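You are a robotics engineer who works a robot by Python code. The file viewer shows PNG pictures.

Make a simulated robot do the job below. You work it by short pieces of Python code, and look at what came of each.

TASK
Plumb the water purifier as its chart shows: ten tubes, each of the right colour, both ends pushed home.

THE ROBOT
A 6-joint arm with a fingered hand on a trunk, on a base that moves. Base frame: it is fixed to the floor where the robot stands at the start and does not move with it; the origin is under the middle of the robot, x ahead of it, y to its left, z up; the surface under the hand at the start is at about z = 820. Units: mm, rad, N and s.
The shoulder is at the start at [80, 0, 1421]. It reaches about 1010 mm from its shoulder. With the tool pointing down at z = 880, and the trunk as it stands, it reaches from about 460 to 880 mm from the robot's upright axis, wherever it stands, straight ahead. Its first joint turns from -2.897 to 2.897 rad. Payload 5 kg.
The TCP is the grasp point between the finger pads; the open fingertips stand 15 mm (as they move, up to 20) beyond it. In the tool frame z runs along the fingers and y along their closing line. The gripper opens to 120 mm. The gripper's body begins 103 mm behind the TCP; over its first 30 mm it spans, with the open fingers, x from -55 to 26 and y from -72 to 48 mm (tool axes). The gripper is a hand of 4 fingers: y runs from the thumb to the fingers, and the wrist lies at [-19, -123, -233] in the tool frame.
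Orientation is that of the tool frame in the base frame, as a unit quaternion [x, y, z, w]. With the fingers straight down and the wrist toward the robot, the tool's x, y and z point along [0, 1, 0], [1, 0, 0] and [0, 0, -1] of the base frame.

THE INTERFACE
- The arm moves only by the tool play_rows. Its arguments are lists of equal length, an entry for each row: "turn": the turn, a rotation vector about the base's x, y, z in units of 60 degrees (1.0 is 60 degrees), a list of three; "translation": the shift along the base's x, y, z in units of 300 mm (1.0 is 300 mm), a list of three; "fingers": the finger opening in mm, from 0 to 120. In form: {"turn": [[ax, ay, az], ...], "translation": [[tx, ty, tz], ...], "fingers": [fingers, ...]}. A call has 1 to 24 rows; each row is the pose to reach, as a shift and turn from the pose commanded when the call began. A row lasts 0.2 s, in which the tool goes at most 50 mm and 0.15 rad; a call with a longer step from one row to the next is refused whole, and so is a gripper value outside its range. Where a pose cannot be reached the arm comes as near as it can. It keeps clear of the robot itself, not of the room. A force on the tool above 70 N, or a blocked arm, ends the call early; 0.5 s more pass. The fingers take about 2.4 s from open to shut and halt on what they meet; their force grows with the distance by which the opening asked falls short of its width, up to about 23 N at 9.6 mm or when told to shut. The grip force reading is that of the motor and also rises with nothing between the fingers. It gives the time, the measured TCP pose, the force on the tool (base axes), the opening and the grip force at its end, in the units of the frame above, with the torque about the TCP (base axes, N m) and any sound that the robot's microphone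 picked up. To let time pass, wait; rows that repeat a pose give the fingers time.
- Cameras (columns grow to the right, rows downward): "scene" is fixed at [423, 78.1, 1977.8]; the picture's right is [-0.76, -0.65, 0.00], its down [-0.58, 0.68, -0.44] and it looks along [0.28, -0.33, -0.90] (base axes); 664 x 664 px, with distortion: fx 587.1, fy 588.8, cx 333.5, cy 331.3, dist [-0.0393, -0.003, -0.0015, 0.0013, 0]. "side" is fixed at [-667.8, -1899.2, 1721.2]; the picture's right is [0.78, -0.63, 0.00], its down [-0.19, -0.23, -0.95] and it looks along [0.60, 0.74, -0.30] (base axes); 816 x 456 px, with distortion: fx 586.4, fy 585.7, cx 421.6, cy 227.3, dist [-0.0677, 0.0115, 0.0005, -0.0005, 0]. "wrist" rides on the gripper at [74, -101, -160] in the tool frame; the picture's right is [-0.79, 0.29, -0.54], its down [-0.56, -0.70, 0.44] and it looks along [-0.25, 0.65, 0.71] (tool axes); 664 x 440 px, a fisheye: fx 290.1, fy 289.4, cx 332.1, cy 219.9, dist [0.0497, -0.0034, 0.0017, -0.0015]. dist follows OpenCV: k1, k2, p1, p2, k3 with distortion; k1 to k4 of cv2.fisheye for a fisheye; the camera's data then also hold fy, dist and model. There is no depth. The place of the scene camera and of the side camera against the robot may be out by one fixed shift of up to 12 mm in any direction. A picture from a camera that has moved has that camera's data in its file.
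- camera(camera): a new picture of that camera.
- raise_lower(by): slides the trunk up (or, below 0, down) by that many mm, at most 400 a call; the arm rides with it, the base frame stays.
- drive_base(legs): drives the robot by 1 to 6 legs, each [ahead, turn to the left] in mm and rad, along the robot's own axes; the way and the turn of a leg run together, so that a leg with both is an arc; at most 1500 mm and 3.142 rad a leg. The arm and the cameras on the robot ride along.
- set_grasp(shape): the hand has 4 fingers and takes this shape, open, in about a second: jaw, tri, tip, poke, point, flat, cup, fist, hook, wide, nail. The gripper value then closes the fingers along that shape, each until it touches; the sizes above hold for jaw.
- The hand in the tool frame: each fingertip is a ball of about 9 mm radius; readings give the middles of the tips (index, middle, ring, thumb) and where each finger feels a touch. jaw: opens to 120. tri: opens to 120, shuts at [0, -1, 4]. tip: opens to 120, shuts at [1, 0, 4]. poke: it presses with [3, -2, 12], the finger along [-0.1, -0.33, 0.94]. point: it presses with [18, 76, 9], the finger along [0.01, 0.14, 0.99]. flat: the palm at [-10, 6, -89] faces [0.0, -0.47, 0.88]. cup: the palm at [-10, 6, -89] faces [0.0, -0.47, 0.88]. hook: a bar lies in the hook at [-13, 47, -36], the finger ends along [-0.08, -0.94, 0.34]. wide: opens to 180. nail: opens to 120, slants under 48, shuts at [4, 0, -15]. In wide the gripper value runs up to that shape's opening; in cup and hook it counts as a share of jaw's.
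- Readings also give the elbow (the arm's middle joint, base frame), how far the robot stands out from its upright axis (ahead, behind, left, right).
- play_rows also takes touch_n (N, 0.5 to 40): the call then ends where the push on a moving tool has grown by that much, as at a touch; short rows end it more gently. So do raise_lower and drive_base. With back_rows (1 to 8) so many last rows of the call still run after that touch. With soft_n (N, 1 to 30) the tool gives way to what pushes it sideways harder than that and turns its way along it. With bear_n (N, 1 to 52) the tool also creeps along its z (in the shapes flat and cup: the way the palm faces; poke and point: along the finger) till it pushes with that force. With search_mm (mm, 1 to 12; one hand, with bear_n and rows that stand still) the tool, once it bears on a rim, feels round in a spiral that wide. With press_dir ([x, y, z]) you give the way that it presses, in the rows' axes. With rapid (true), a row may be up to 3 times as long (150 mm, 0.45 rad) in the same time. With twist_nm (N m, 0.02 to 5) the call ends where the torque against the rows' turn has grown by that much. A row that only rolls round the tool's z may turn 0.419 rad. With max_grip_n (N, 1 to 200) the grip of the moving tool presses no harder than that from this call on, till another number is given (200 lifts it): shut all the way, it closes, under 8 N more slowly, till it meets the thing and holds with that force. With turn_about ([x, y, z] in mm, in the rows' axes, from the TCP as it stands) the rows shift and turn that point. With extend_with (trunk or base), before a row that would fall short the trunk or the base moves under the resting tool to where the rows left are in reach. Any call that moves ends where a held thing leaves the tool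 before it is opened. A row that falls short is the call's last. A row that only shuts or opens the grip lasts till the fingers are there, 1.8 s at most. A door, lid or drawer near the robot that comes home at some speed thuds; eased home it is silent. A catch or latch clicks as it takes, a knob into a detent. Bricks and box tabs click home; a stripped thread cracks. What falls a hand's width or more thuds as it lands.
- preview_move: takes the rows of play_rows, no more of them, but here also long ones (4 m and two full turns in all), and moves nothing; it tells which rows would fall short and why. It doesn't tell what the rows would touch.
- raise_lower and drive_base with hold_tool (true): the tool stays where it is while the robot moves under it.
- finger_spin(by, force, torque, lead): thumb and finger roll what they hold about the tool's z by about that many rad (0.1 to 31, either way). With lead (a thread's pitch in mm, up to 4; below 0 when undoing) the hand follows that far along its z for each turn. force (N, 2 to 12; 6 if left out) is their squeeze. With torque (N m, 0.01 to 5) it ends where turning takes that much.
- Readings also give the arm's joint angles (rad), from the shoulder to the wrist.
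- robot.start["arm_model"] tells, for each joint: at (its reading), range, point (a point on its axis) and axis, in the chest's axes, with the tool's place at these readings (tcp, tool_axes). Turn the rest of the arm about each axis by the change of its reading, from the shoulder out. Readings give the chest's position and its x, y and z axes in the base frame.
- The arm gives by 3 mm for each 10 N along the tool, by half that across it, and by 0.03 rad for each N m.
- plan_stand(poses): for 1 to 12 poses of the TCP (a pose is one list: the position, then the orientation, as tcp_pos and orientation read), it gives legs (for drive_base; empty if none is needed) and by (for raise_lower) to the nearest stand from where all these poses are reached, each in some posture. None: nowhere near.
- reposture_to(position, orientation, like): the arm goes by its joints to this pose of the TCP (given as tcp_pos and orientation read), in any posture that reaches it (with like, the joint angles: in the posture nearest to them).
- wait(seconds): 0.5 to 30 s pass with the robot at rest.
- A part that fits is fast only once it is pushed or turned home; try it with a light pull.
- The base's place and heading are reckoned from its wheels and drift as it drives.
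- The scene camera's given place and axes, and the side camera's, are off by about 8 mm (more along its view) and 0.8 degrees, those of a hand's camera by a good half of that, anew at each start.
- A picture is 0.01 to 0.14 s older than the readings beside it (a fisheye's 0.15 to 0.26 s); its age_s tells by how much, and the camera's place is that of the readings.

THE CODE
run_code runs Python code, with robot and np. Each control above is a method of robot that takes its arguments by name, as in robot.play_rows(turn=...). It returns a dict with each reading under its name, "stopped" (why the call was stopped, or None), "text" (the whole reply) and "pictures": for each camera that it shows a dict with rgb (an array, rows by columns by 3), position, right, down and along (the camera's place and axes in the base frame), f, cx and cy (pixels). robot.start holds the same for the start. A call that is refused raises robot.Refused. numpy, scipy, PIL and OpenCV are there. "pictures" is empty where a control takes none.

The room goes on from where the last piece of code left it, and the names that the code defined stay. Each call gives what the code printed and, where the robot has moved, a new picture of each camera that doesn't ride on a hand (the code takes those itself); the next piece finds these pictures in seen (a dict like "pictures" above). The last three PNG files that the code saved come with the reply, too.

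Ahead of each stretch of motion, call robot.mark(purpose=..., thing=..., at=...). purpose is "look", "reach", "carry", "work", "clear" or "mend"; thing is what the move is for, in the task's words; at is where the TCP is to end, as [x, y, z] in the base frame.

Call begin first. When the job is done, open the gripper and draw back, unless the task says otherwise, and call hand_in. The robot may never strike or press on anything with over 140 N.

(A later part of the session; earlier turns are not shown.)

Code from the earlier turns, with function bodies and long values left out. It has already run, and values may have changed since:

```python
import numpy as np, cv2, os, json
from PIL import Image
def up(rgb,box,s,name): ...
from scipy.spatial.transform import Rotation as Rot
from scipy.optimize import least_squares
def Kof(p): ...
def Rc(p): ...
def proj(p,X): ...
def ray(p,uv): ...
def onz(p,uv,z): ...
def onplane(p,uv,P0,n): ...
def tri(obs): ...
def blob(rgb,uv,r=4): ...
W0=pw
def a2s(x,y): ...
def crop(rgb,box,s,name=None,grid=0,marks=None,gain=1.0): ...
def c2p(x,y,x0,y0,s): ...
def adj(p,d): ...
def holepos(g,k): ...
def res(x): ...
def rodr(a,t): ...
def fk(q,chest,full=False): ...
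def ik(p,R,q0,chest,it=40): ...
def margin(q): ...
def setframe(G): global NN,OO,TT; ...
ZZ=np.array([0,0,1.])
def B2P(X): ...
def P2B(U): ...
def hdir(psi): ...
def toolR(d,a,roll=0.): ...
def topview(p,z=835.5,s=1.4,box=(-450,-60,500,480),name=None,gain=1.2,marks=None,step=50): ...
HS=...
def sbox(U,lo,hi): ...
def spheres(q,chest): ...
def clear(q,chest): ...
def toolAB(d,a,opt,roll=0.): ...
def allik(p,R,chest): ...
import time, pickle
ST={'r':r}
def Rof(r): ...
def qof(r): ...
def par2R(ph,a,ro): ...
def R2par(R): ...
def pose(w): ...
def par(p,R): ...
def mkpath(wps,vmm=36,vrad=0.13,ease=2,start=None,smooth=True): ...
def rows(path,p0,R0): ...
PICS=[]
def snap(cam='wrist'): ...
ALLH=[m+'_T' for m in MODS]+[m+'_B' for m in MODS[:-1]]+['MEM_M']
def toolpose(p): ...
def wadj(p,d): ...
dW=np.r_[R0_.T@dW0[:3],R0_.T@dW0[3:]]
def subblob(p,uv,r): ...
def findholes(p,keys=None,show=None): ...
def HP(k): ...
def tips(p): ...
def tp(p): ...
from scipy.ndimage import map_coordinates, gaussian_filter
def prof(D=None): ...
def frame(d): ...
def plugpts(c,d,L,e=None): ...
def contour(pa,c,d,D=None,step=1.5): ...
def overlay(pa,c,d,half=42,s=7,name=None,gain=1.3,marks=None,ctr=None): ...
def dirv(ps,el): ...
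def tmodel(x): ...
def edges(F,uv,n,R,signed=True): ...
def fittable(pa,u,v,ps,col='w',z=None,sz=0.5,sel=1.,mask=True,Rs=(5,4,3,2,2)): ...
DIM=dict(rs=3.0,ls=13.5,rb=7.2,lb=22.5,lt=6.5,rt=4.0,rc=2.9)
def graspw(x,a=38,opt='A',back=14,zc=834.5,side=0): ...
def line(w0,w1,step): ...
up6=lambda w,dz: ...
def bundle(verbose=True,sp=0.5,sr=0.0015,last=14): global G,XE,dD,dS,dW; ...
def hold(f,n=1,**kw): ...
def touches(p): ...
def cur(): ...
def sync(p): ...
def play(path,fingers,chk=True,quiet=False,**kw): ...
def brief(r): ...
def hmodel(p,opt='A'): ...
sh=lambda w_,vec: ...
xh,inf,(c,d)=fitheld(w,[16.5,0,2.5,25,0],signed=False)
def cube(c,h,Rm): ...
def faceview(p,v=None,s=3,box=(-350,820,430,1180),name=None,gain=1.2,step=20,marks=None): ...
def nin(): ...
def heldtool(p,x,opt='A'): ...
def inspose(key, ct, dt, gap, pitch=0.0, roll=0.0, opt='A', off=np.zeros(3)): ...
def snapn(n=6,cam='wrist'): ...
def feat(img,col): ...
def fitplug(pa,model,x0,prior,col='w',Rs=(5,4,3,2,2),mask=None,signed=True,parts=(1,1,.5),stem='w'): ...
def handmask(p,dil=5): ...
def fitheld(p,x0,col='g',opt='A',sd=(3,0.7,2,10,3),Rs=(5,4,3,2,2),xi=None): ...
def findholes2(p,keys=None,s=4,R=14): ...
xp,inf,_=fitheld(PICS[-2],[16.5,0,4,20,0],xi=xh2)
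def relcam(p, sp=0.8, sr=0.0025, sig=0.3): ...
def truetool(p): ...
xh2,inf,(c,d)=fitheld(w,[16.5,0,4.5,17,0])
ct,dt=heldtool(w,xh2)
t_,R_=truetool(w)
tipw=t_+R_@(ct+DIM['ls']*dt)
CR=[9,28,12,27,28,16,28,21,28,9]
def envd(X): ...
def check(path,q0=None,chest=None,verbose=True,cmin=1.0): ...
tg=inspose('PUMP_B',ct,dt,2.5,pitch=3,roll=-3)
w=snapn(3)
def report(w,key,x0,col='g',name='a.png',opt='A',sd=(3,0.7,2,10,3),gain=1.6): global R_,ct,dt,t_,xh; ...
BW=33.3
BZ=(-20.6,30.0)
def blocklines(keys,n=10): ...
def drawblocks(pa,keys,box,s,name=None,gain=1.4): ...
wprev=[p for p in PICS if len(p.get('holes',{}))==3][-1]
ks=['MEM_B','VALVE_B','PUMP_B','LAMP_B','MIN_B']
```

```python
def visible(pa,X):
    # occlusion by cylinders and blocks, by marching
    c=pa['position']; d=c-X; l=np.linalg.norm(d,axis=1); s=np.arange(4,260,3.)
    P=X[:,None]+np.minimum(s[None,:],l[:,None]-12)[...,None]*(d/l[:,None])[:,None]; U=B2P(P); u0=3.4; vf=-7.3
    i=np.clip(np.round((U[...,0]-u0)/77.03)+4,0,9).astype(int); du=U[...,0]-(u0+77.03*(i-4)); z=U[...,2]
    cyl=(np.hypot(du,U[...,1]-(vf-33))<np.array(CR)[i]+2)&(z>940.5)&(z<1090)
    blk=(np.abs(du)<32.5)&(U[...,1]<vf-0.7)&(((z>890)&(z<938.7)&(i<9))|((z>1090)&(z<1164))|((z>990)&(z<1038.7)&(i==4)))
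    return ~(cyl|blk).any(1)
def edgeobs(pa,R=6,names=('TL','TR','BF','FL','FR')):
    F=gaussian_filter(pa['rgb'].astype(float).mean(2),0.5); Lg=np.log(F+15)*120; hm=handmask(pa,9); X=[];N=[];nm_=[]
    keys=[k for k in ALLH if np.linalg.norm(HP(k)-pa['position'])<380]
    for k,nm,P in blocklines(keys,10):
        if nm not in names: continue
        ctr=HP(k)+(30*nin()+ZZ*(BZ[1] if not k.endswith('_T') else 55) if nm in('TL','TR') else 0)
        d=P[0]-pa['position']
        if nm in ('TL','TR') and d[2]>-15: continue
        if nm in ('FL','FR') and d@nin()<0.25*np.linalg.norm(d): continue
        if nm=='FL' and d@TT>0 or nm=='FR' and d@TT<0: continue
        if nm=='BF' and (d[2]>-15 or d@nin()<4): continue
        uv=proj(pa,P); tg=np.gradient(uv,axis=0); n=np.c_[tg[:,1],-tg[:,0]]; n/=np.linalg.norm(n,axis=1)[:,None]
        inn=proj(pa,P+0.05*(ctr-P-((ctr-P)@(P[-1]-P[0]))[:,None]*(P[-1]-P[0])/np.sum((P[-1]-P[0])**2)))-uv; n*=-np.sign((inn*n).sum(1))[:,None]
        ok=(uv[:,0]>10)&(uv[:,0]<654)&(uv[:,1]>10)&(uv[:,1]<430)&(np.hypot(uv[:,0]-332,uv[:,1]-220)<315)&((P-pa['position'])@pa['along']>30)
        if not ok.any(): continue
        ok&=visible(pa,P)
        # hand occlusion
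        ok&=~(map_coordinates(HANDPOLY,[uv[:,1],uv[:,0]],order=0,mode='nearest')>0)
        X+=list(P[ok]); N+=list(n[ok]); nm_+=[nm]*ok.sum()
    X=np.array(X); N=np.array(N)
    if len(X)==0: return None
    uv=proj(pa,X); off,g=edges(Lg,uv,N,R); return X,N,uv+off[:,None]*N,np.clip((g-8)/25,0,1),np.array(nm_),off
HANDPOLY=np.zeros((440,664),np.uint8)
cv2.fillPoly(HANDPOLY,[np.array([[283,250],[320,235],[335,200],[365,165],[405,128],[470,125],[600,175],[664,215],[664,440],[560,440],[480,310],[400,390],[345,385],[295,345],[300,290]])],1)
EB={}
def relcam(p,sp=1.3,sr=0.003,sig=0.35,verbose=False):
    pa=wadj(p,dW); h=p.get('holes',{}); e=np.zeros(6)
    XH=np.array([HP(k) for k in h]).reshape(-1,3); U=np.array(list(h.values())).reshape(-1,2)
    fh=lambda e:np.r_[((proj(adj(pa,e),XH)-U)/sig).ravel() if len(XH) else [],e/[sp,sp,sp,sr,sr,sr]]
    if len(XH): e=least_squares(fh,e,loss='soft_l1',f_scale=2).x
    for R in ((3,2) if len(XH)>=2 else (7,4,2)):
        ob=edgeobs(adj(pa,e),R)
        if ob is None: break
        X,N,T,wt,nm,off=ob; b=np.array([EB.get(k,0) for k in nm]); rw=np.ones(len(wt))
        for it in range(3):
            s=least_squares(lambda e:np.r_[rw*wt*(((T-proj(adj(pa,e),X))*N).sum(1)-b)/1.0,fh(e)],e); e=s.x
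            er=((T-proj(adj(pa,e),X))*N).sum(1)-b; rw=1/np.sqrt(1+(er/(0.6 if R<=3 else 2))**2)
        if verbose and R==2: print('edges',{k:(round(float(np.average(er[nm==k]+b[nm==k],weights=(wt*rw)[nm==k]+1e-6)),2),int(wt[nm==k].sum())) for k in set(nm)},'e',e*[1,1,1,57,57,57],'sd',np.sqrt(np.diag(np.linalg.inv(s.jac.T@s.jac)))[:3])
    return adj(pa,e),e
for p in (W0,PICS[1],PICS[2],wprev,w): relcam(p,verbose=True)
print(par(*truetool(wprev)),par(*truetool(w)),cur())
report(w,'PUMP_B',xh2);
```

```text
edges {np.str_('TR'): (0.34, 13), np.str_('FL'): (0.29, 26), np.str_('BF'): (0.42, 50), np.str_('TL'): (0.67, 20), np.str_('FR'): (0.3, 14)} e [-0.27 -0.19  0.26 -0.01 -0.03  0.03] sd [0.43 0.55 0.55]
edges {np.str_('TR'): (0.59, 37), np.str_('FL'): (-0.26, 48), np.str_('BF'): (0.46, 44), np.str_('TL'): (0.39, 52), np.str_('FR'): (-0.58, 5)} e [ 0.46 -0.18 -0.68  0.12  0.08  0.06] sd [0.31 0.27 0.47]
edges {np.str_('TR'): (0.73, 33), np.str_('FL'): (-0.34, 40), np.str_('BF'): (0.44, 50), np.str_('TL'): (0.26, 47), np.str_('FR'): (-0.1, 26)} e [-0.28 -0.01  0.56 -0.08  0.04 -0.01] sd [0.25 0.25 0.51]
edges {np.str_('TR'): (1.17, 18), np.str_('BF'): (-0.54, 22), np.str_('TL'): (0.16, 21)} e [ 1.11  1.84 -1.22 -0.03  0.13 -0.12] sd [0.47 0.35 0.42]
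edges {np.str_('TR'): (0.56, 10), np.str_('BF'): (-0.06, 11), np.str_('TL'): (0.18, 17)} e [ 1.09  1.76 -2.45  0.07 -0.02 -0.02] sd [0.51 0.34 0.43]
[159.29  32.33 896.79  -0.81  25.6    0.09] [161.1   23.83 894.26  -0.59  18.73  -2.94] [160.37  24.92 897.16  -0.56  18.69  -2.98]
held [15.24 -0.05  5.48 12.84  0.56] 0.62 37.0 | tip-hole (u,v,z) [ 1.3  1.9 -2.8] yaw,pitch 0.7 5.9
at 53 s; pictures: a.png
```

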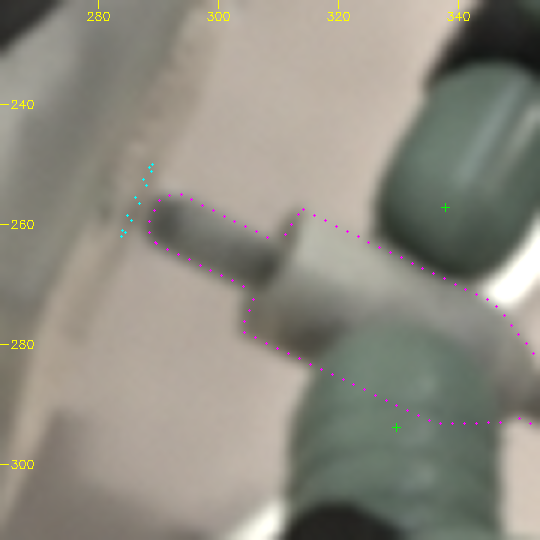

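```python
c0=cur(); fw=lambda w_,s:sh(w_,nin()*s)
r=play([fw(c0,s) for s in np.arange(1,15.1,1.0)],0,touch_n=3,chk=False)
print(r['text'])
time.sleep(0.25); w=snapn(3); w['holes']={}
report(w,'PUMP_B',xh); print(par(t_,R_))
```

```text
t55.7 at [161.7  17.  897.4  -0.3  19.3  -2.8] F [0.4 0.1 0.2] gap 6.5 grip 6.1 tips [5.7, 11.2, -13.9] [2.9, -16.7, -15.9] touch [[1.1, 5.2, -7.7], None, None, [0.2, -9.8, -7.7]] STOP stopped in row 10: the force on the tool passed its limit at 90 N (the readings are from after the stop); the  {'stops so far': '1, the hardest at 90 N'}
time: 55.7
tcp_pos: [721.4, -414.7, 897.4]
orientation: [0.983, -0.077, 0.165, 0.038]
wrist_force: [-0.2, -0.4, 0.2]
ft_torque: [0.01, 0.0, 0.02]
finger_gap: 6.5
grasp_force: 6.1
shape: nail
fingertips: [[5.7, 11.2, -13.9], [-11.1, -2.7, -69.3], [-32.1, -5.4, -77.9], [2.9, -16.7, -15.9]]
touch: [[1.1, 5.2, -7.7], -, -, [0.2, -9.8, -7.7]]
joint angles: [0.44, 0.684, 0.0, 0.925, -0.632, -1.157, 1.524]
elbow: [339.3, -123.2, 1130.0]
joints allow a turn about the tool's z of: [0.524, -2.269]
trunk travel left (down, up): [-700.0, 140.0]
robot x, y, heading: [5.2, -2.0, 0.003]
stands out: [770.0, 296.0, 338.0, 476.0]
chest position: [-0.2, -0.7, 1421.6]
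chest axes: [[1.0, 0.0001, -0.0001], [-0.0001, 1.0, 0.0003], [0.0001, -0.0003, 1.0]]
stops so far: 1, the hardest at 90 N
stopped in row 10: the force on the tool passed its limit at 90 N (the readings are from after the stop); the commanded pose is now the measured one
held [13.29 -0.14  5.84 12.05  1.37] 0.67 32.0 | tip-hole (u,v,z) [ 0.9 -2.8 -2.1] yaw,pitch 1.0 7.3
[161.14  16.84 894.64  -0.14  19.35  -2.88]
at 56 s; hardest force stop 90 N; pictures: scene, side, a.png
```

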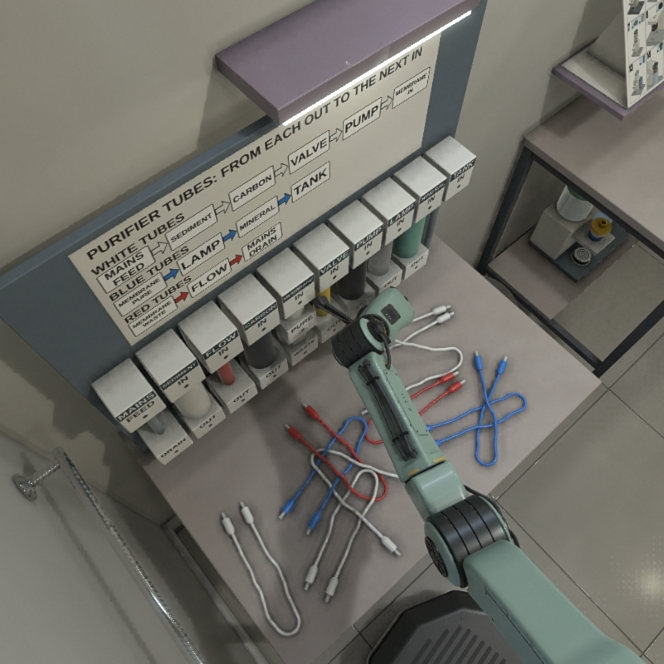

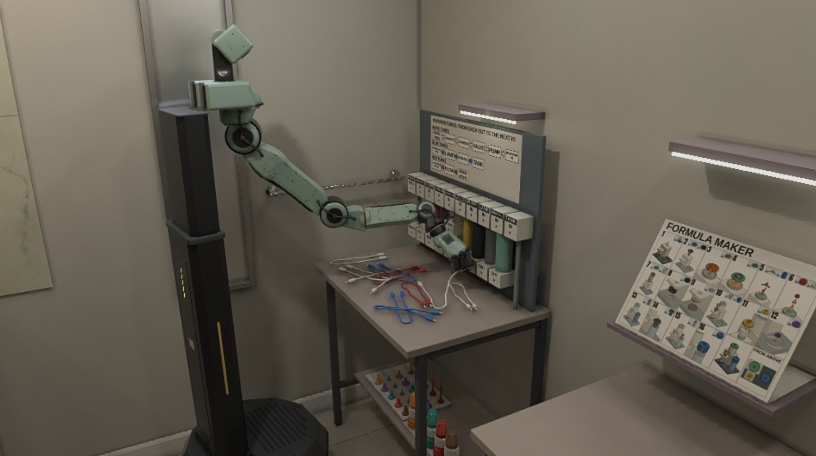

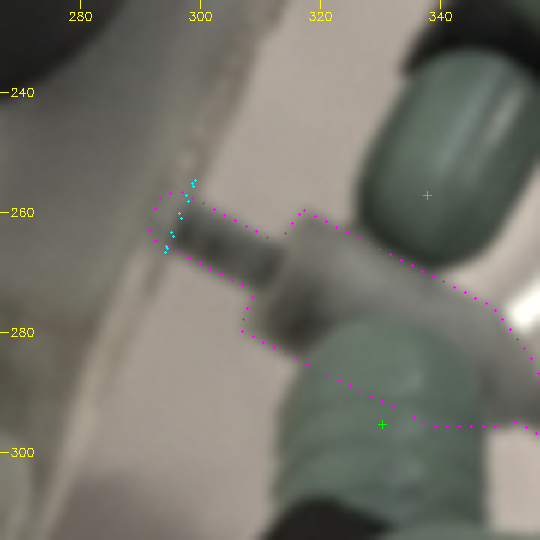

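```python
HS[0]=[75,-107,-168,13.5]
def pivot(w_,pt,da):
    p,R=pose(w_); P=p+R@pt; w2=np.array(w_,float); w2[4]+=da; R2=par2R(*w2[3:]); return np.r_[B2P(P-R2@pt),w2[3:]]
ST['cmd']=np.array([160.4,16.7,896.8,-0.45,19.1,-2.9]); c0=cur(); pt=ct-xh[0]*dt; print(pt,clear(qof(r),np.array(r['chest position'])))
pth=[fw(pivot(c0,pt,da),s) for da,s in ((1.5,0.5),(3,1.3),(4.3,2.2),(5.3,3.2),(6.1,4.2),(6.8,5.2),(7.4,6.2),(8,7.2),(8.5,8.2),(9,9.2))]
q=qof(r)
for p_ in pth:
    q,ok=ik(*pose(p_),q,np.array(r['chest position'])); S=spheres(q,np.array(r['chest position'])); print(B2P(S[10,:3]).round(1),clear(q,np.array(r['chest position'])))
r=play(pth,0,touch_n=3,chk=False)
time.sleep(0.25); w=snapn(3); w['holes']={}
report(w,'PUMP_B',xh+[0,0,0,4,0]); print(par(t_,R_))
```

```text
[ 3.08 -2.89 -9.19] (np.float64(1.794058873210652), (0, 'front'))
[  44.3    4.  1074.9] (np.float64(3.948496422770063), (0, 'front'))
[  44.3    7.7 1075. ] (np.float64(6.470858746290627), (0, 'front'))
[  44.3   10.8 1075.2] (np.float64(8.81832018455697), (0, 'front'))
[  44.2   12.8 1075.2] (np.float64(10.502862766367262), (0, 'front'))
[  44.2   14.2 1075.2] (np.float64(11.737724292355555), (0, 'front'))
[  44.2   15.4 1075.1] (np.float64(11.895887899048432), (16, 'front'))
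[  44.2   16.2 1075.1] (np.float64(10.96632175567158), (16, 'front'))
[  44.2   17.  1075. ] (np.float64(10.039002879126059), (16, 'front'))
[  44.2   17.5 1074.9] (np.float64(9.097265161159015), (16, 'front'))
[  44.2   18.  1074.8] (np.float64(8.157252848761672), (16, 'front'))
t57.1 at [161.2  15.6 897.3  -0.5  22.7  -2.7] F [0.7 0.9 0. ] gap 7.1 grip 8.7 tips [5.7, 11.2, -13.9] [2.9, -16.7, -15.9] touch [[-0.1, 4.7, -8.4], None, None, [-0.1, -8.7, -8.8]] STOP stopped in row 4: the force on the tool changed by as much as was asked; the commanded pose now lies on the ro {'stops so far': '1, the hardest at 90 N'}
held [12.89 -0.15  6.11 14.79  1.75] 0.83 31.0 | tip-hole (u,v,z) [ 1.  -3.2 -2.7] yaw,pitch 1.5 8.1
[161.05  15.16 894.1   -0.28  22.79  -2.82]
at 57 s; pictures: scene, side, a.png
```

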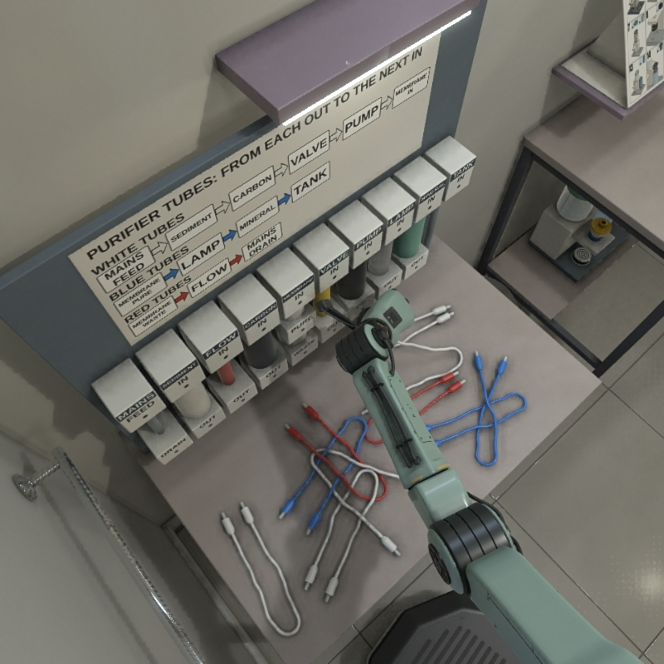

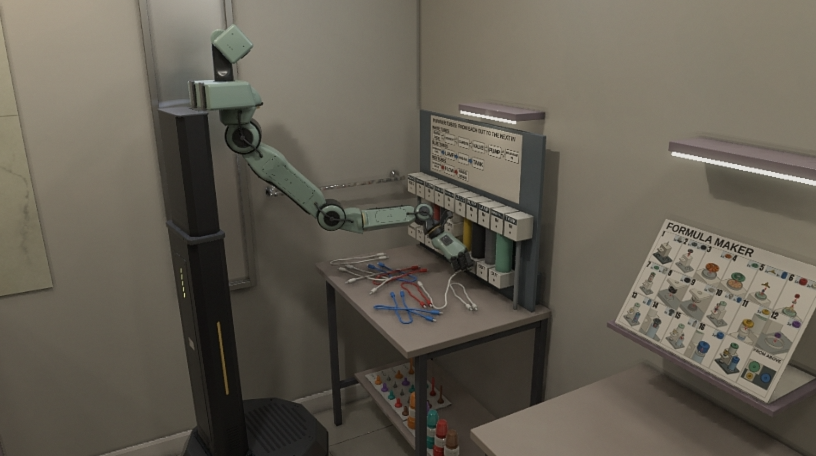

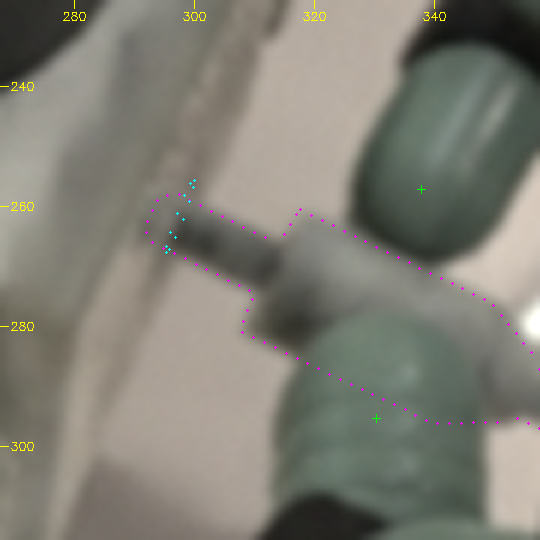

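```python
ST['cmd']=np.array([160.4,15.2,896.8,-0.45,22.8,-2.9]); c0=cur()
for da,s in ((2,1.5),(3.5,3.0),(4.5,4.5)):
    p_=fw(pivot(c0,pt,da),s)
    r=play([p_]*3,0,chk=False); print(r['ft_torque'])
    w=snapn(1); w['holes']={}
    im=report(w,'PUMP_B',xh,name=None)
    if np.linalg.norm(r['mean force'])>9: break
Image.fromarray(im).save('a.png')
```

```text
t58.1 at [161.5  12.5 896.5  -0.5  25.4  -2.8] F [-0.5  1.3 -0.1] mean [ 0.4  2.  -0.4] gap 7.2 grip 5.0 tips [5.7, 11.2, -13.9] [3.3, -16.6, -17.8] touch [[0.6, 5.1, -8.1], None, None, [0.3, -8.6, -10.4]] {'stops so far': '1, the hardest at 90 N'}
[0.01, 0.01, 0.03]
held [12.31 -0.21  6.63 18.5   1.68] 0.83 34.0 | tip-hole (u,v,z) [ 1.4 -2.5 -2.8] yaw,pitch 1.6 6.9
t59.2 at [162.8  14.  894.6  -0.5  26.8  -3. ] F [ 0.7  3.6 -0.3] mean [0.6 3.1 0. ] gap 6.8 grip 11.3 tips [6.6, 9.9, -14.5] [3.3, -16.6, -17.8] touch [[0.3, 5.0, -8.3], None, None, [0.9, -9.0, -9.5]] {'stops so far': '1, the hardest at 90 N'}
[0.01, -0.02, -0.01]
held [10.67 -0.21  6.81 15.93  2.37] 0.88 40.0 | tip-hole (u,v,z) [ 0.8 -2.  -2.2] yaw,pitch 2.1 11.0
t59.9 at [161.5  14.  895.6  -0.2  27.7  -2.8] F [ 0.6  6.3 -0.6] mean [ 0.7  5.7 -0.8] gap 6.7 grip 11.8 tips [6.6, 9.9, -14.5] [3.0, -16.4, -16.5] touch [[1.2, 4.5, -7.4], None, None, [1.3, -8.8, -9.0]] {'stops so far': '1, the hardest at 90 N'}
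[0.02, -0.05, 0.01]
held [ 9.77 -0.11  6.3  14.61  2.74] 0.83 26.0 | tip-hole (u,v,z) [ 0.7 -1.3 -1.6] yaw,pitch 2.1 13.3
at 60 s; pictures: scene, side, a.png
```

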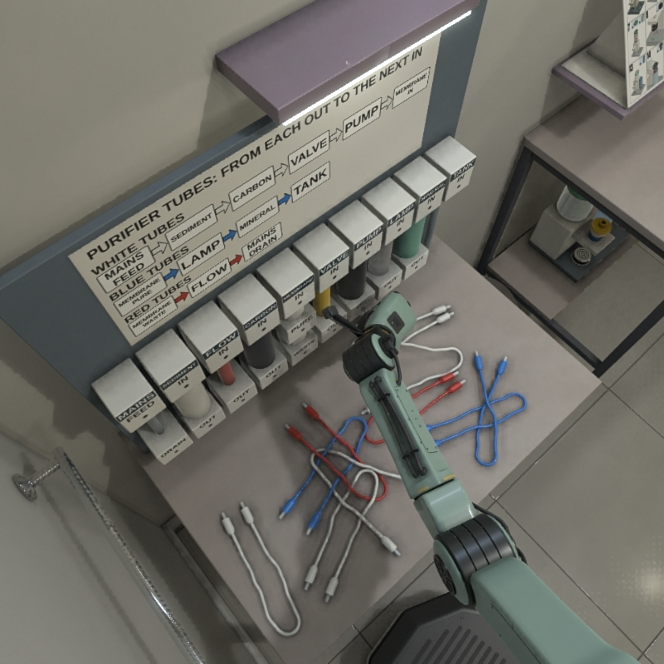

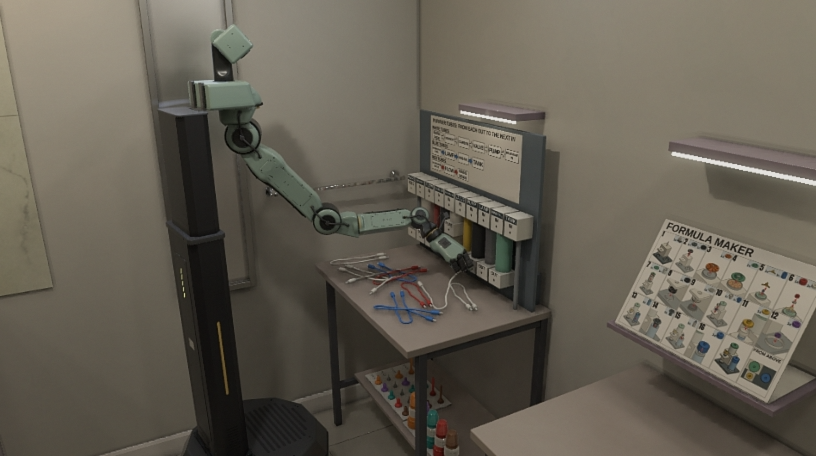

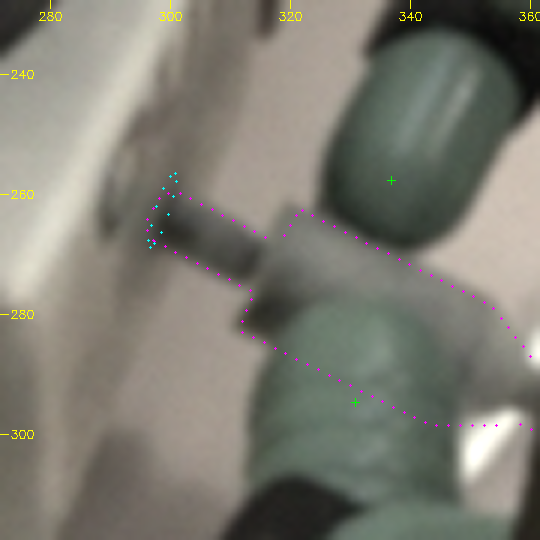

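```python
c0=cur()
for dz in (2.8,5.6):
    p_=c0+[0.14*dz,0.1*dz,dz,0,0,0]
    r=play([(cur()+p_)/2,p_,p_,p_],0,chk=False); print(r['ft_torque'])
    w=snapn(2); print(findholes2(w))
    im=report(w,'PUMP_B',xh+[0,0,0,3,0],name=None); print(par(t_,R_),cur())
Image.fromarray(im).save('a.png')
```

```text
t60.8 at [161.4  12.  898.1  -0.2  27.9  -2.8] F [ 0.7  3.7 -1. ] mean [ 1.3  3.7 -1.3] gap 6.3 grip 11.4 tips [6.6, 9.9, -14.5] [3.0, -16.4, -16.5] touch [[1.2, 4.3, -7.0], None, None, [2.0, -9.5, -9.2]] {'stops so far': '1, the hardest at 90 N'}
[0.0, -0.05, -0.01]
{'VALVE_B': ([2.3, -6.9], 0.34)}
held [11.22 -0.03  6.01 20.94  2.58] 0.63 34.0 | tip-hole (u,v,z) [ 0.9 -2.9 -1.6] yaw,pitch 2.2 7.1
[161.1   12.47 895.18  -0.1   27.94  -2.88] [160.81  10.22 899.69  -0.45  27.3   -2.9 ]
t61.7 at [161.   11.1 901.7  -0.2  27.9  -2.8] F [ 0.8  3.2 -0.6] mean [ 1.3  2.8 -1.3] gap 6.2 grip 11.9 tips [6.6, 9.9, -14.5] [3.0, -16.4, -16.5] touch [[0.9, 4.3, -7.5], None, None, [1.1, -7.9, -8.3]] {'stops so far': '1, the hardest at 90 N'}
[0.01, -0.01, -0.01]
{'VALVE_B': ([2.5, -0.5], 0.29)}
held [11.64 -0.06  6.18 29.01  1.82] 0.6 31.0 | tip-hole (u,v,z) [ 0.6 -3.5 -1.8] yaw,pitch 1.8 -1.0
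[160.96  11.69 898.75  -0.06  27.93  -2.82] [161.2   10.5  902.49  -0.45  27.3   -2.9 ]
at 62 s; pictures: scene, side, a.png
```

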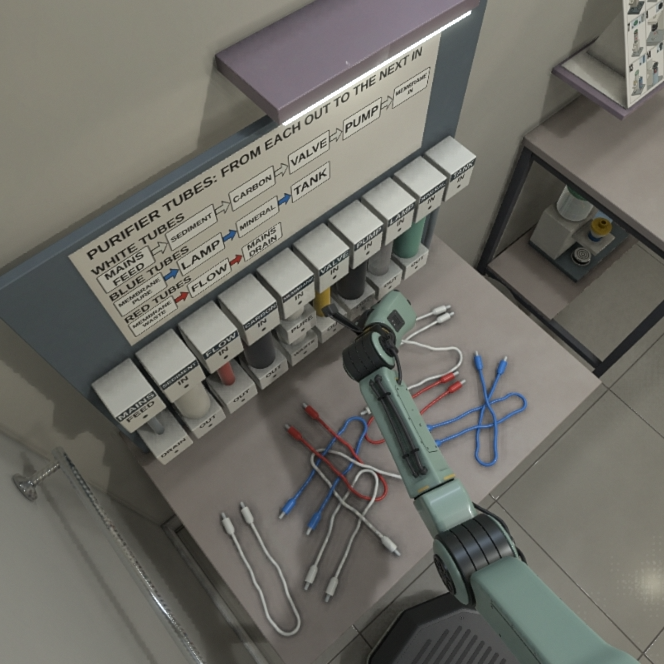

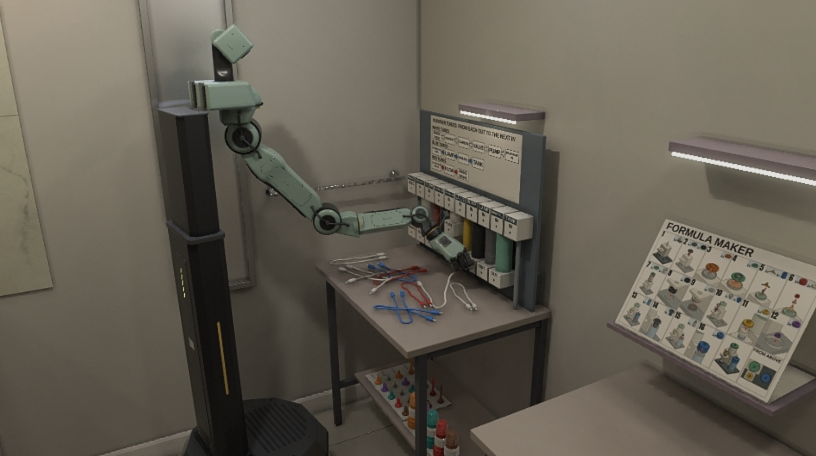

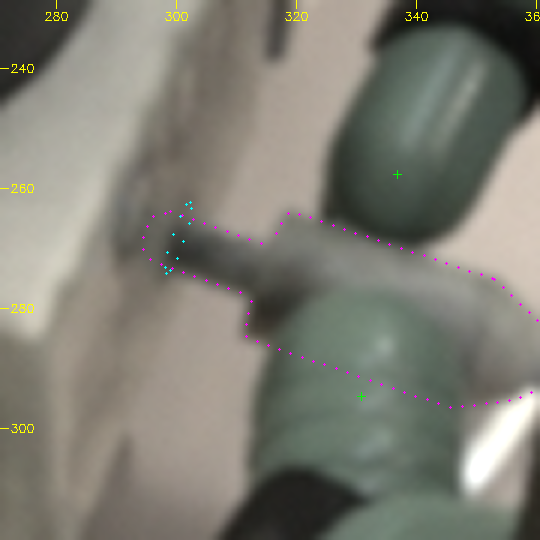

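```python
c0=cur()+[0.8,0,0,0,0,0]
for s in (2,4):
    p_=fw(c0,s)
    r=play([(cur()+p_)/2,p_,p_,p_],0,chk=False)
    w=snapn(2); w['holes']={}
    im=report(w,'PUMP_B',xh,name=None); print(par(t_,R_),cur())
    if r['mean force'] and np.linalg.norm(r['mean force'])>8: break
Image.fromarray(im).save('a.png')
```

```text
t62.6 at [163.7  11.1 900.9  -0.1  27.9  -2.8] F [ 0.8  4.6 -0.8] mean [ 0.4  4.4 -1.1] gap 6.2 grip 11.3 tips [6.6, 9.9, -14.5] [3.0, -16.4, -16.5] touch [[0.8, 4.0, -8.3], None, None, [1.1, -8.7, -8.8]] {'stops so far': '1, the hardest at 90 N'}
held [11.64 -0.13  6.52 30.29  1.47] 0.75 32.0 | tip-hole (u,v,z) [ 1.6 -4.2 -3.4] yaw,pitch 1.5 -2.3
[162.09  10.81 898.14  -0.05  27.9   -2.88] [162.     8.5  902.49  -0.45  27.3   -2.9 ]
t63.7 at [161.8   9.  900.7  -0.1  27.9  -2.8] F [ 0.3  4.2 -1.5] mean [ 0.7  3.8 -1.3] gap 6.2 grip 12.4 tips [6.6, 9.9, -14.5] [3.0, -16.4, -16.5] touch [[0.6, 4.4, -7.4], None, None, [1.2, -8.9, -9.6]] {'stops so far': '1, the hardest at 90 N'}
held [11.17 -0.09  6.48 29.12  2.02] 0.68 28.0 | tip-hole (u,v,z) [ 1.7 -5.4 -2.9] yaw,pitch 1.9 -1.0
[162.02   9.24 897.98   0.07  28.04  -2.86] [162.01   6.5  902.49  -0.45  27.3   -2.9 ]
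at 64 s; pictures: scene, side, a.png
```

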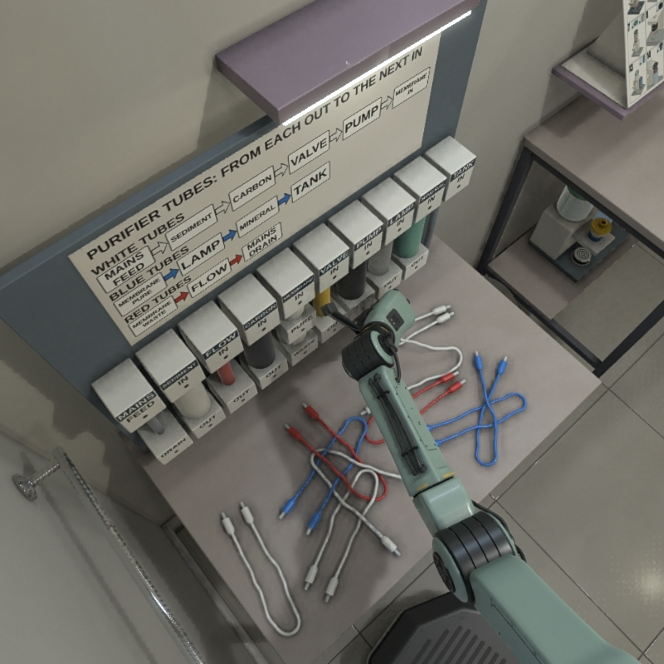

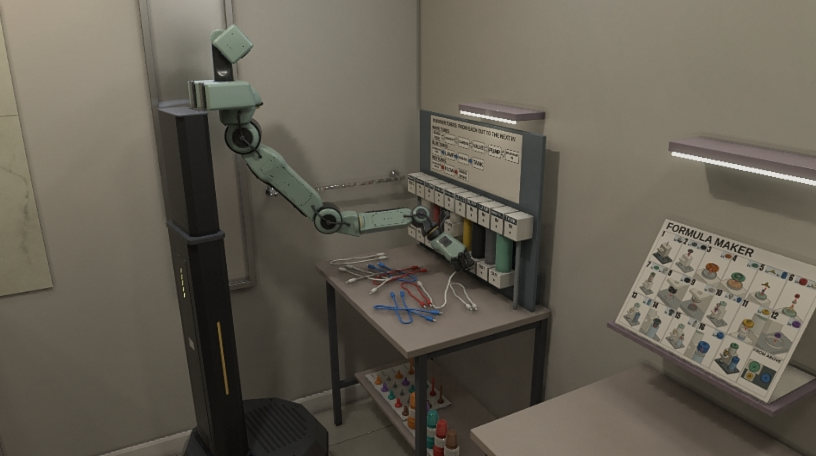

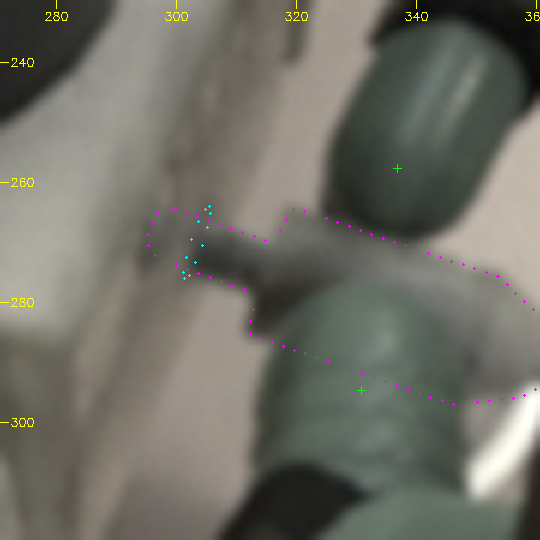

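```python
c0=cur()
for s in (3,6,8):
    p_=fw(c0,s)
    print(check([p_],verbose=False)[0],clear(check([p_],verbose=False)[1],np.array(r['chest position'])))
    r=play([(cur()+p_)/2,p_,p_,p_],0,chk=False)
    w=snapn(2); w['holes']={}
    im=report(w,'PUMP_B',xh,name=None); print(par(t_,R_),cur())
    if np.linalg.norm(r['mean force'])>9 or 'sound' in r['text']: break
print(r['text'])
Image.fromarray(im).save('a.png')
```

```text
True (np.float64(5.4425632053341495), (16, 'front'))
t64.6 at [162.1   5.2 901.1  -0.1  27.9  -2.8] F [-1.4  4.1  0.3] mean [-1.   4.7  0.2] gap 5.7 grip 11.6 tips [6.4, 9.8, -15.1] [3.1, -15.4, -16.6] touch [[0.9, 3.5, -7.2], None, None, [3.3, -9.0, -9.6]] {'stops so far': '1, the hardest at 90 N'}
held [ 9.95 -0.25  7.35 30.77  2.09] 0.75 27.0 | tip-hole (u,v,z) [ 2.2 -7.3 -3.3] yaw,pitch 2.1 -2.7
[162.17   5.72 898.85   0.01  27.9   -2.92] [162.02   3.5  902.49  -0.45  27.3   -2.9 ]
True (np.float64(2.442570879634829), (16, 'front'))
t65.6 at [163.2   2.6 901.9  -0.1  27.9  -2.8] F [-2.   5.3 -0.5] mean [-1.4  5.4  0.2] gap 5.7 grip 12.0 tips [6.4, 9.8, -15.1] [3.1, -15.4, -16.6] touch [[1.6, 4.4, -7.9], None, None, [3.4, -10.3, -8.9]] {'stops so far': '1, the hardest at 90 N'}
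held [ 9.02 -0.37  8.02 32.67  1.88] 0.58 18.0 | tip-hole (u,v,z) [ 2.1 -8.5 -4.4] yaw,pitch 2.0 -4.6
[162.29   3.2  899.1   -0.01  27.95  -2.91] [162.02   0.5  902.49  -0.45  27.3   -2.9 ]
False (np.float64(0.4425651577229939), (16, 'front'))
t66.5 at [162.7   1.1 901.4  -0.1  27.9  -2.8] F [-1.1  6.5  0.3] mean [-1.1  6.3 -0.2] gap 5.7 grip 12.0 tips [6.4, 9.8, -15.1] [3.1, -15.4, -16.6] touch [[1.8, 3.8, -8.4], None, None, [3.2, -10.1, -8.9]] {'stops so far': '1, the hardest at 90 N'}
held [ 8.65 -0.33  8.09 32.72  1.83] 0.65 22.0 | tip-hole (u,v,z) [ 2.3 -9.6 -4.2] yaw,pitch 1.8 -4.6
[162.47   1.76 899.29   0.1   27.97  -2.89] [162.03  -1.5  902.49  -0.45  27.3   -2.9 ]
time: 66.5
tcp_pos: [737.0, -418.2, 901.4]
orientation: [0.968, -0.072, 0.238, 0.043]
wrist_force: [-6.2, 2.1, 0.3]
mean force: [-6.06, 2.13, -0.23]
ft_torque: [-0.01, -0.07, 0.03]
finger_gap: 5.7
grasp_force: 12.0
shape: nail
fingertips: [[6.4, 9.8, -15.1], [-10.7, -2.5, -68.8], [-32.1, -5.4, -77.9], [3.1, -15.4, -16.6]]
touch: [[1.8, 3.8, -8.4], -, -, [3.2, -10.1, -8.9]]
joint angles: [0.45, 0.637, 0.0, 0.974, -0.625, -1.035, 1.6]
elbow: [322.2, -117.6, 1119.3]
joints allow a turn about the tool's z of: [0.698, -0.873]
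trunk travel left (down, up): [-700.0, 140.0]
robot x, y, heading: [5.1, -2.0, 0.003]
stands out: [755.0, 296.0, 338.0, 478.0]
chest position: [-0.1, 0.3, 1419.3]
chest axes: [[1.0, -0.0001, 0.0006], [0.0001, 1.0, -0.0001], [-0.0006, 0.0001, 1.0]]
stops so far: 1, the hardest at 90 N
at 67 s; pictures: scene, side, a.png
```

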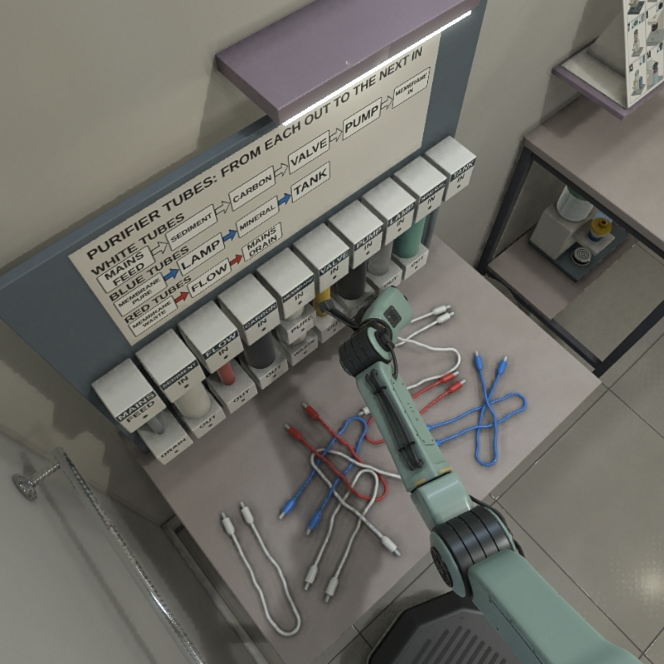

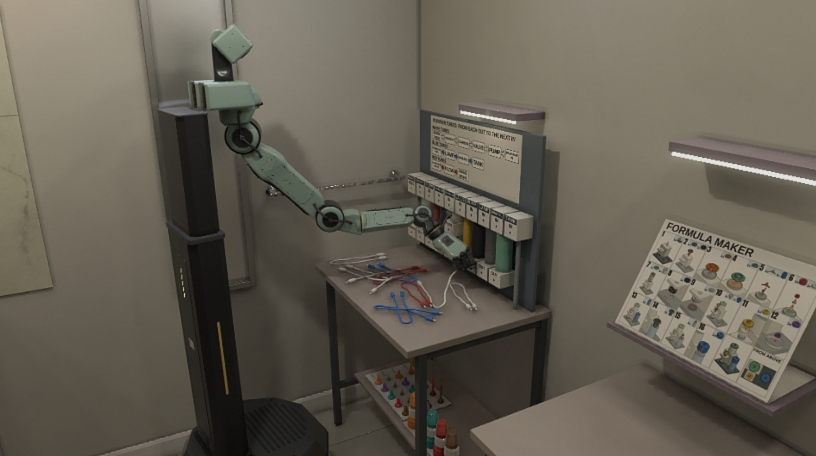

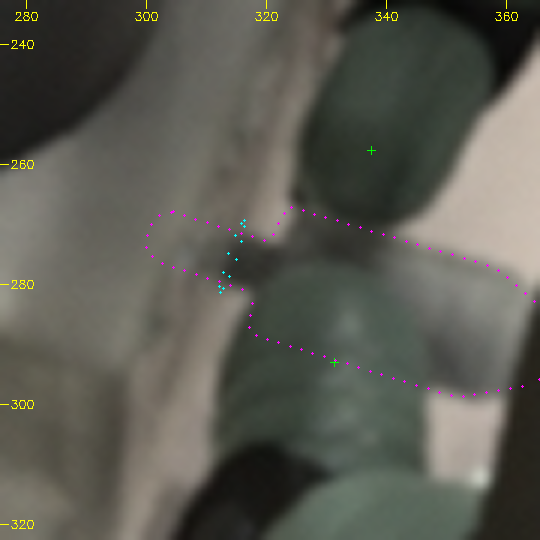

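```python
c0=cur()
tg=np.array([161.0,11.5,894.0,-0.45,29.5,-2.0])
pth=np.array([c0+[0,3,0,0,0,0],c0+[0,4,0,0,0,0],[161.5,7,900,-0.45,28,-2.6],[161.2,10,896,-.45,29,-2.3],tg,tg])
r=play(pth,19,chk=False,max_grip_n=200)
w=snapn(2); w['holes']={}; im0=report(w,'PUMP_B',[17,0,0,29.5,0],name=None); print(par(t_,R_),cur())
r=hold(0,2)
w=snapn(2); w['holes']={}; im=report(w,'PUMP_B',[17,0,0,29.5,0],name=None); print(par(t_,R_),cur())
Image.fromarray(np.hstack([im0,im])).save('a.png')
```

```text
t68.0 at [161.7  10.8 894.9  -0.2  30.3  -2.2] F [0.4 0.4 0.5] gap 20.4 grip 0.0 tips [4.1, 18.7, -13.6] [1.5, -20.2, -16.3] {'stops so far': '1, the hardest at 90 N'}
held [19.57  0.17 -0.81 29.62  0.06] 0.56 37.0 | tip-hole (u,v,z) [ 2.2 -8.8 -3.5] yaw,pitch -0.1 0.7
[160.79  12.35 890.67  -0.    30.36  -2.43] [161.    11.5  894.    -0.45  29.5   -2.  ]
t69.5 at [162.1  10.3 894.5  -0.2  30.2  -2.3] F [ 0.7 -1.1 -0.3] mean [0.4 0.1 0.1] gap 8.4 grip 22.9 tips [5.3, 12.6, -14.2] [3.1, -16.3, -16.9] touch [[5.7, 5.9, -15.6], None, None, [3.0, -9.3, -18.1]] {'stops so far': '1, the hardest at 90 N'}
held [17.37  0.42 -2.25 31.77 -0.34] 0.72 30.0 | tip-hole (u,v,z) [ 1.5 -8.1 -2.4] yaw,pitch -0.3 -1.5
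[161.24  11.8  890.37  -0.09  30.27  -2.45] [161.    11.5  894.    -0.45  29.5   -2.  ]
at 70 s; pictures: scene, side, a.png
```

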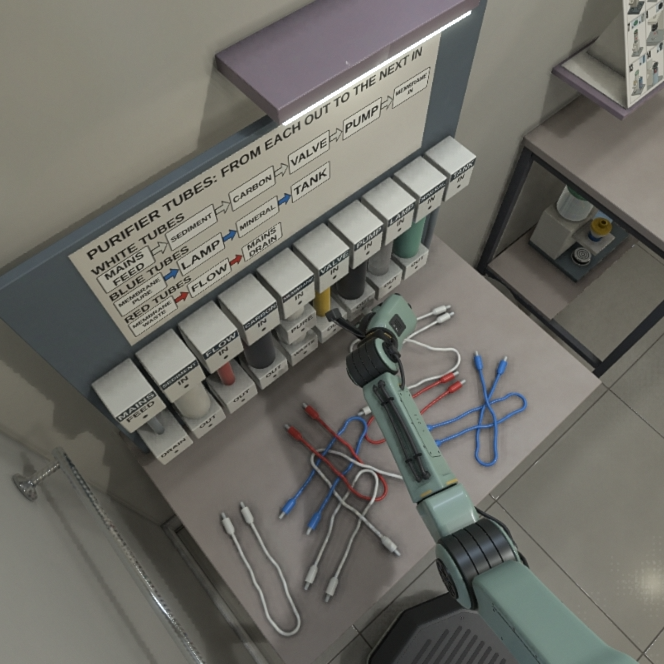

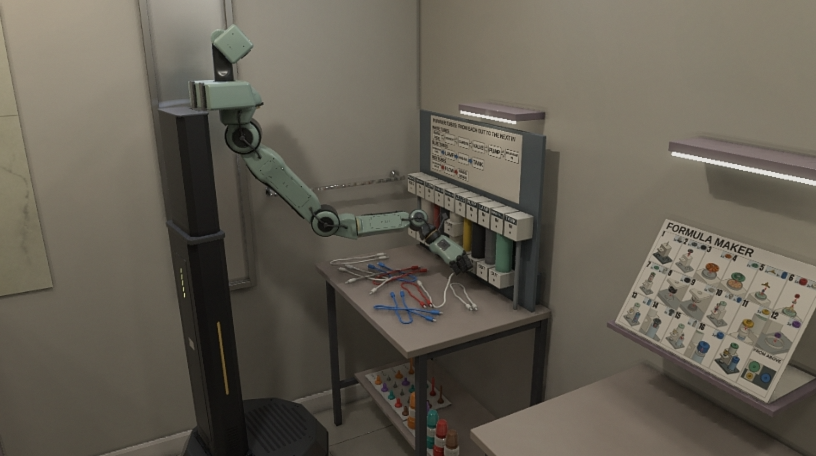

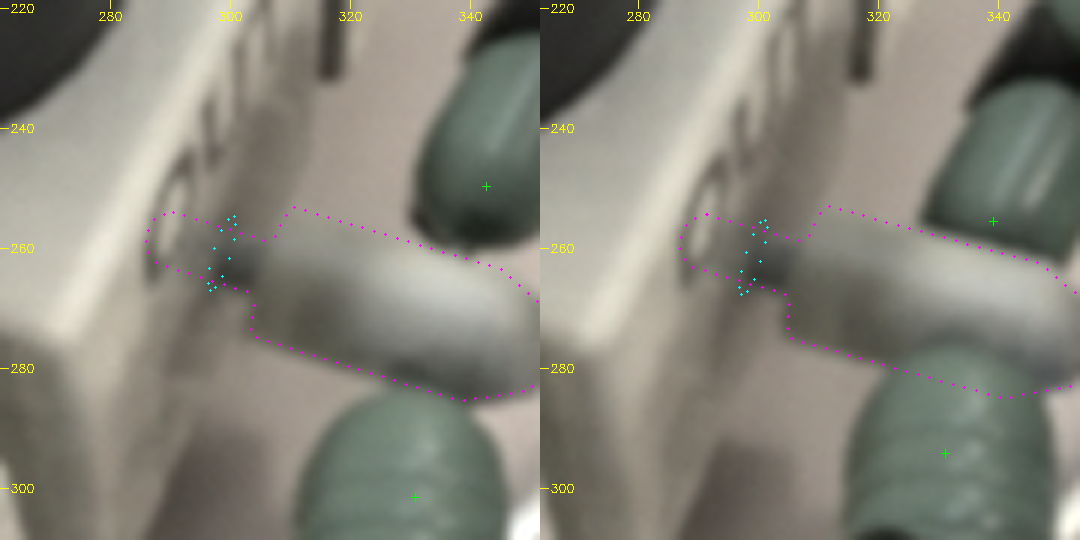

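```python
c0=cur()+[0,0,1,0,0,0]; print(clear(check([fw(c0,11)],verbose=False)[1],np.array(r['chest position'])))
r=play([fw(c0,s) for s in np.r_[np.arange(1.2,11,1.2),11,11]],0,touch_n=14,chk=False)
print(r['text'])
w=snapn(2); w['holes']={}; im=report(w,'PUMP_B',xh); print(par(t_,R_),cur())
```

```text
(np.float64(3.070804050562291), (16, 'front'))
t71.9 at [162.7  11.2 893.1  -0.6  30.3  -2.3] F [-0.1  5.4 -0.3] gap 8.9 grip 23.2 tips [5.3, 12.6, -14.2] [1.9, -15.1, -18.0] touch [[5.6, 5.9, -16.2], None, None, [2.9, -9.1, -17.6]] STOP stopped in row 9: the force on the tool changed by as much as was asked; the commanded pose now lies on the ro {'stops so far': '1, the hardest at 90 N'}
time: 71.9
tcp_pos: [727.0, -416.6, 893.1]
orientation: [0.962, -0.076, 0.259, 0.041]
wrist_force: [-5.3, 0.9, -0.3]
ft_torque: [-0.03, -0.11, -0.04]
finger_gap: 8.9
grasp_force: 23.2
shape: nail
fingertips: [[5.3, 12.6, -14.2], [-10.7, -3.3, -68.7], [-33.1, -4.9, -78.5], [1.9, -15.1, -18.0]]
touch: [[5.6, 5.9, -16.2], -, -, [2.9, -9.1, -17.6]]
joint angles: [0.459, 0.586, 0.0, 1.026, -0.616, -1.002, 1.625]
elbow: [310.6, -114.6, 1102.8]
joints allow a turn about the tool's z of: [0.873, -0.873]
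trunk travel left (down, up): [-700.0, 140.0]
robot x, y, heading: [5.2, -2.0, 0.003]
stands out: [739.0, 296.0, 338.0, 477.0]
chest position: [-1.2, -0.3, 1420.5]
chest axes: [[1.0, 0.0002, 0.0007], [-0.0002, 1.0, 0.0001], [-0.0007, -0.0001, 1.0]]
stops so far: 1, the hardest at 90 N
stopped in row 9: the force on the tool changed by as much as was asked; the commanded pose now lies on the row's line, as far along as the tool got
held [17.14  0.37 -1.92 34.38 -0.57] 0.63 27.0 | tip-hole (u,v,z) [ 2.7 -8.3 -4. ] yaw,pitch -0.2 -4.0
[161.78  10.58 890.32  -0.35  30.45  -2.44] [162.71  11.22 893.1   -0.56  30.33  -2.26]
at 72 s; pictures: scene, side, a.png
```

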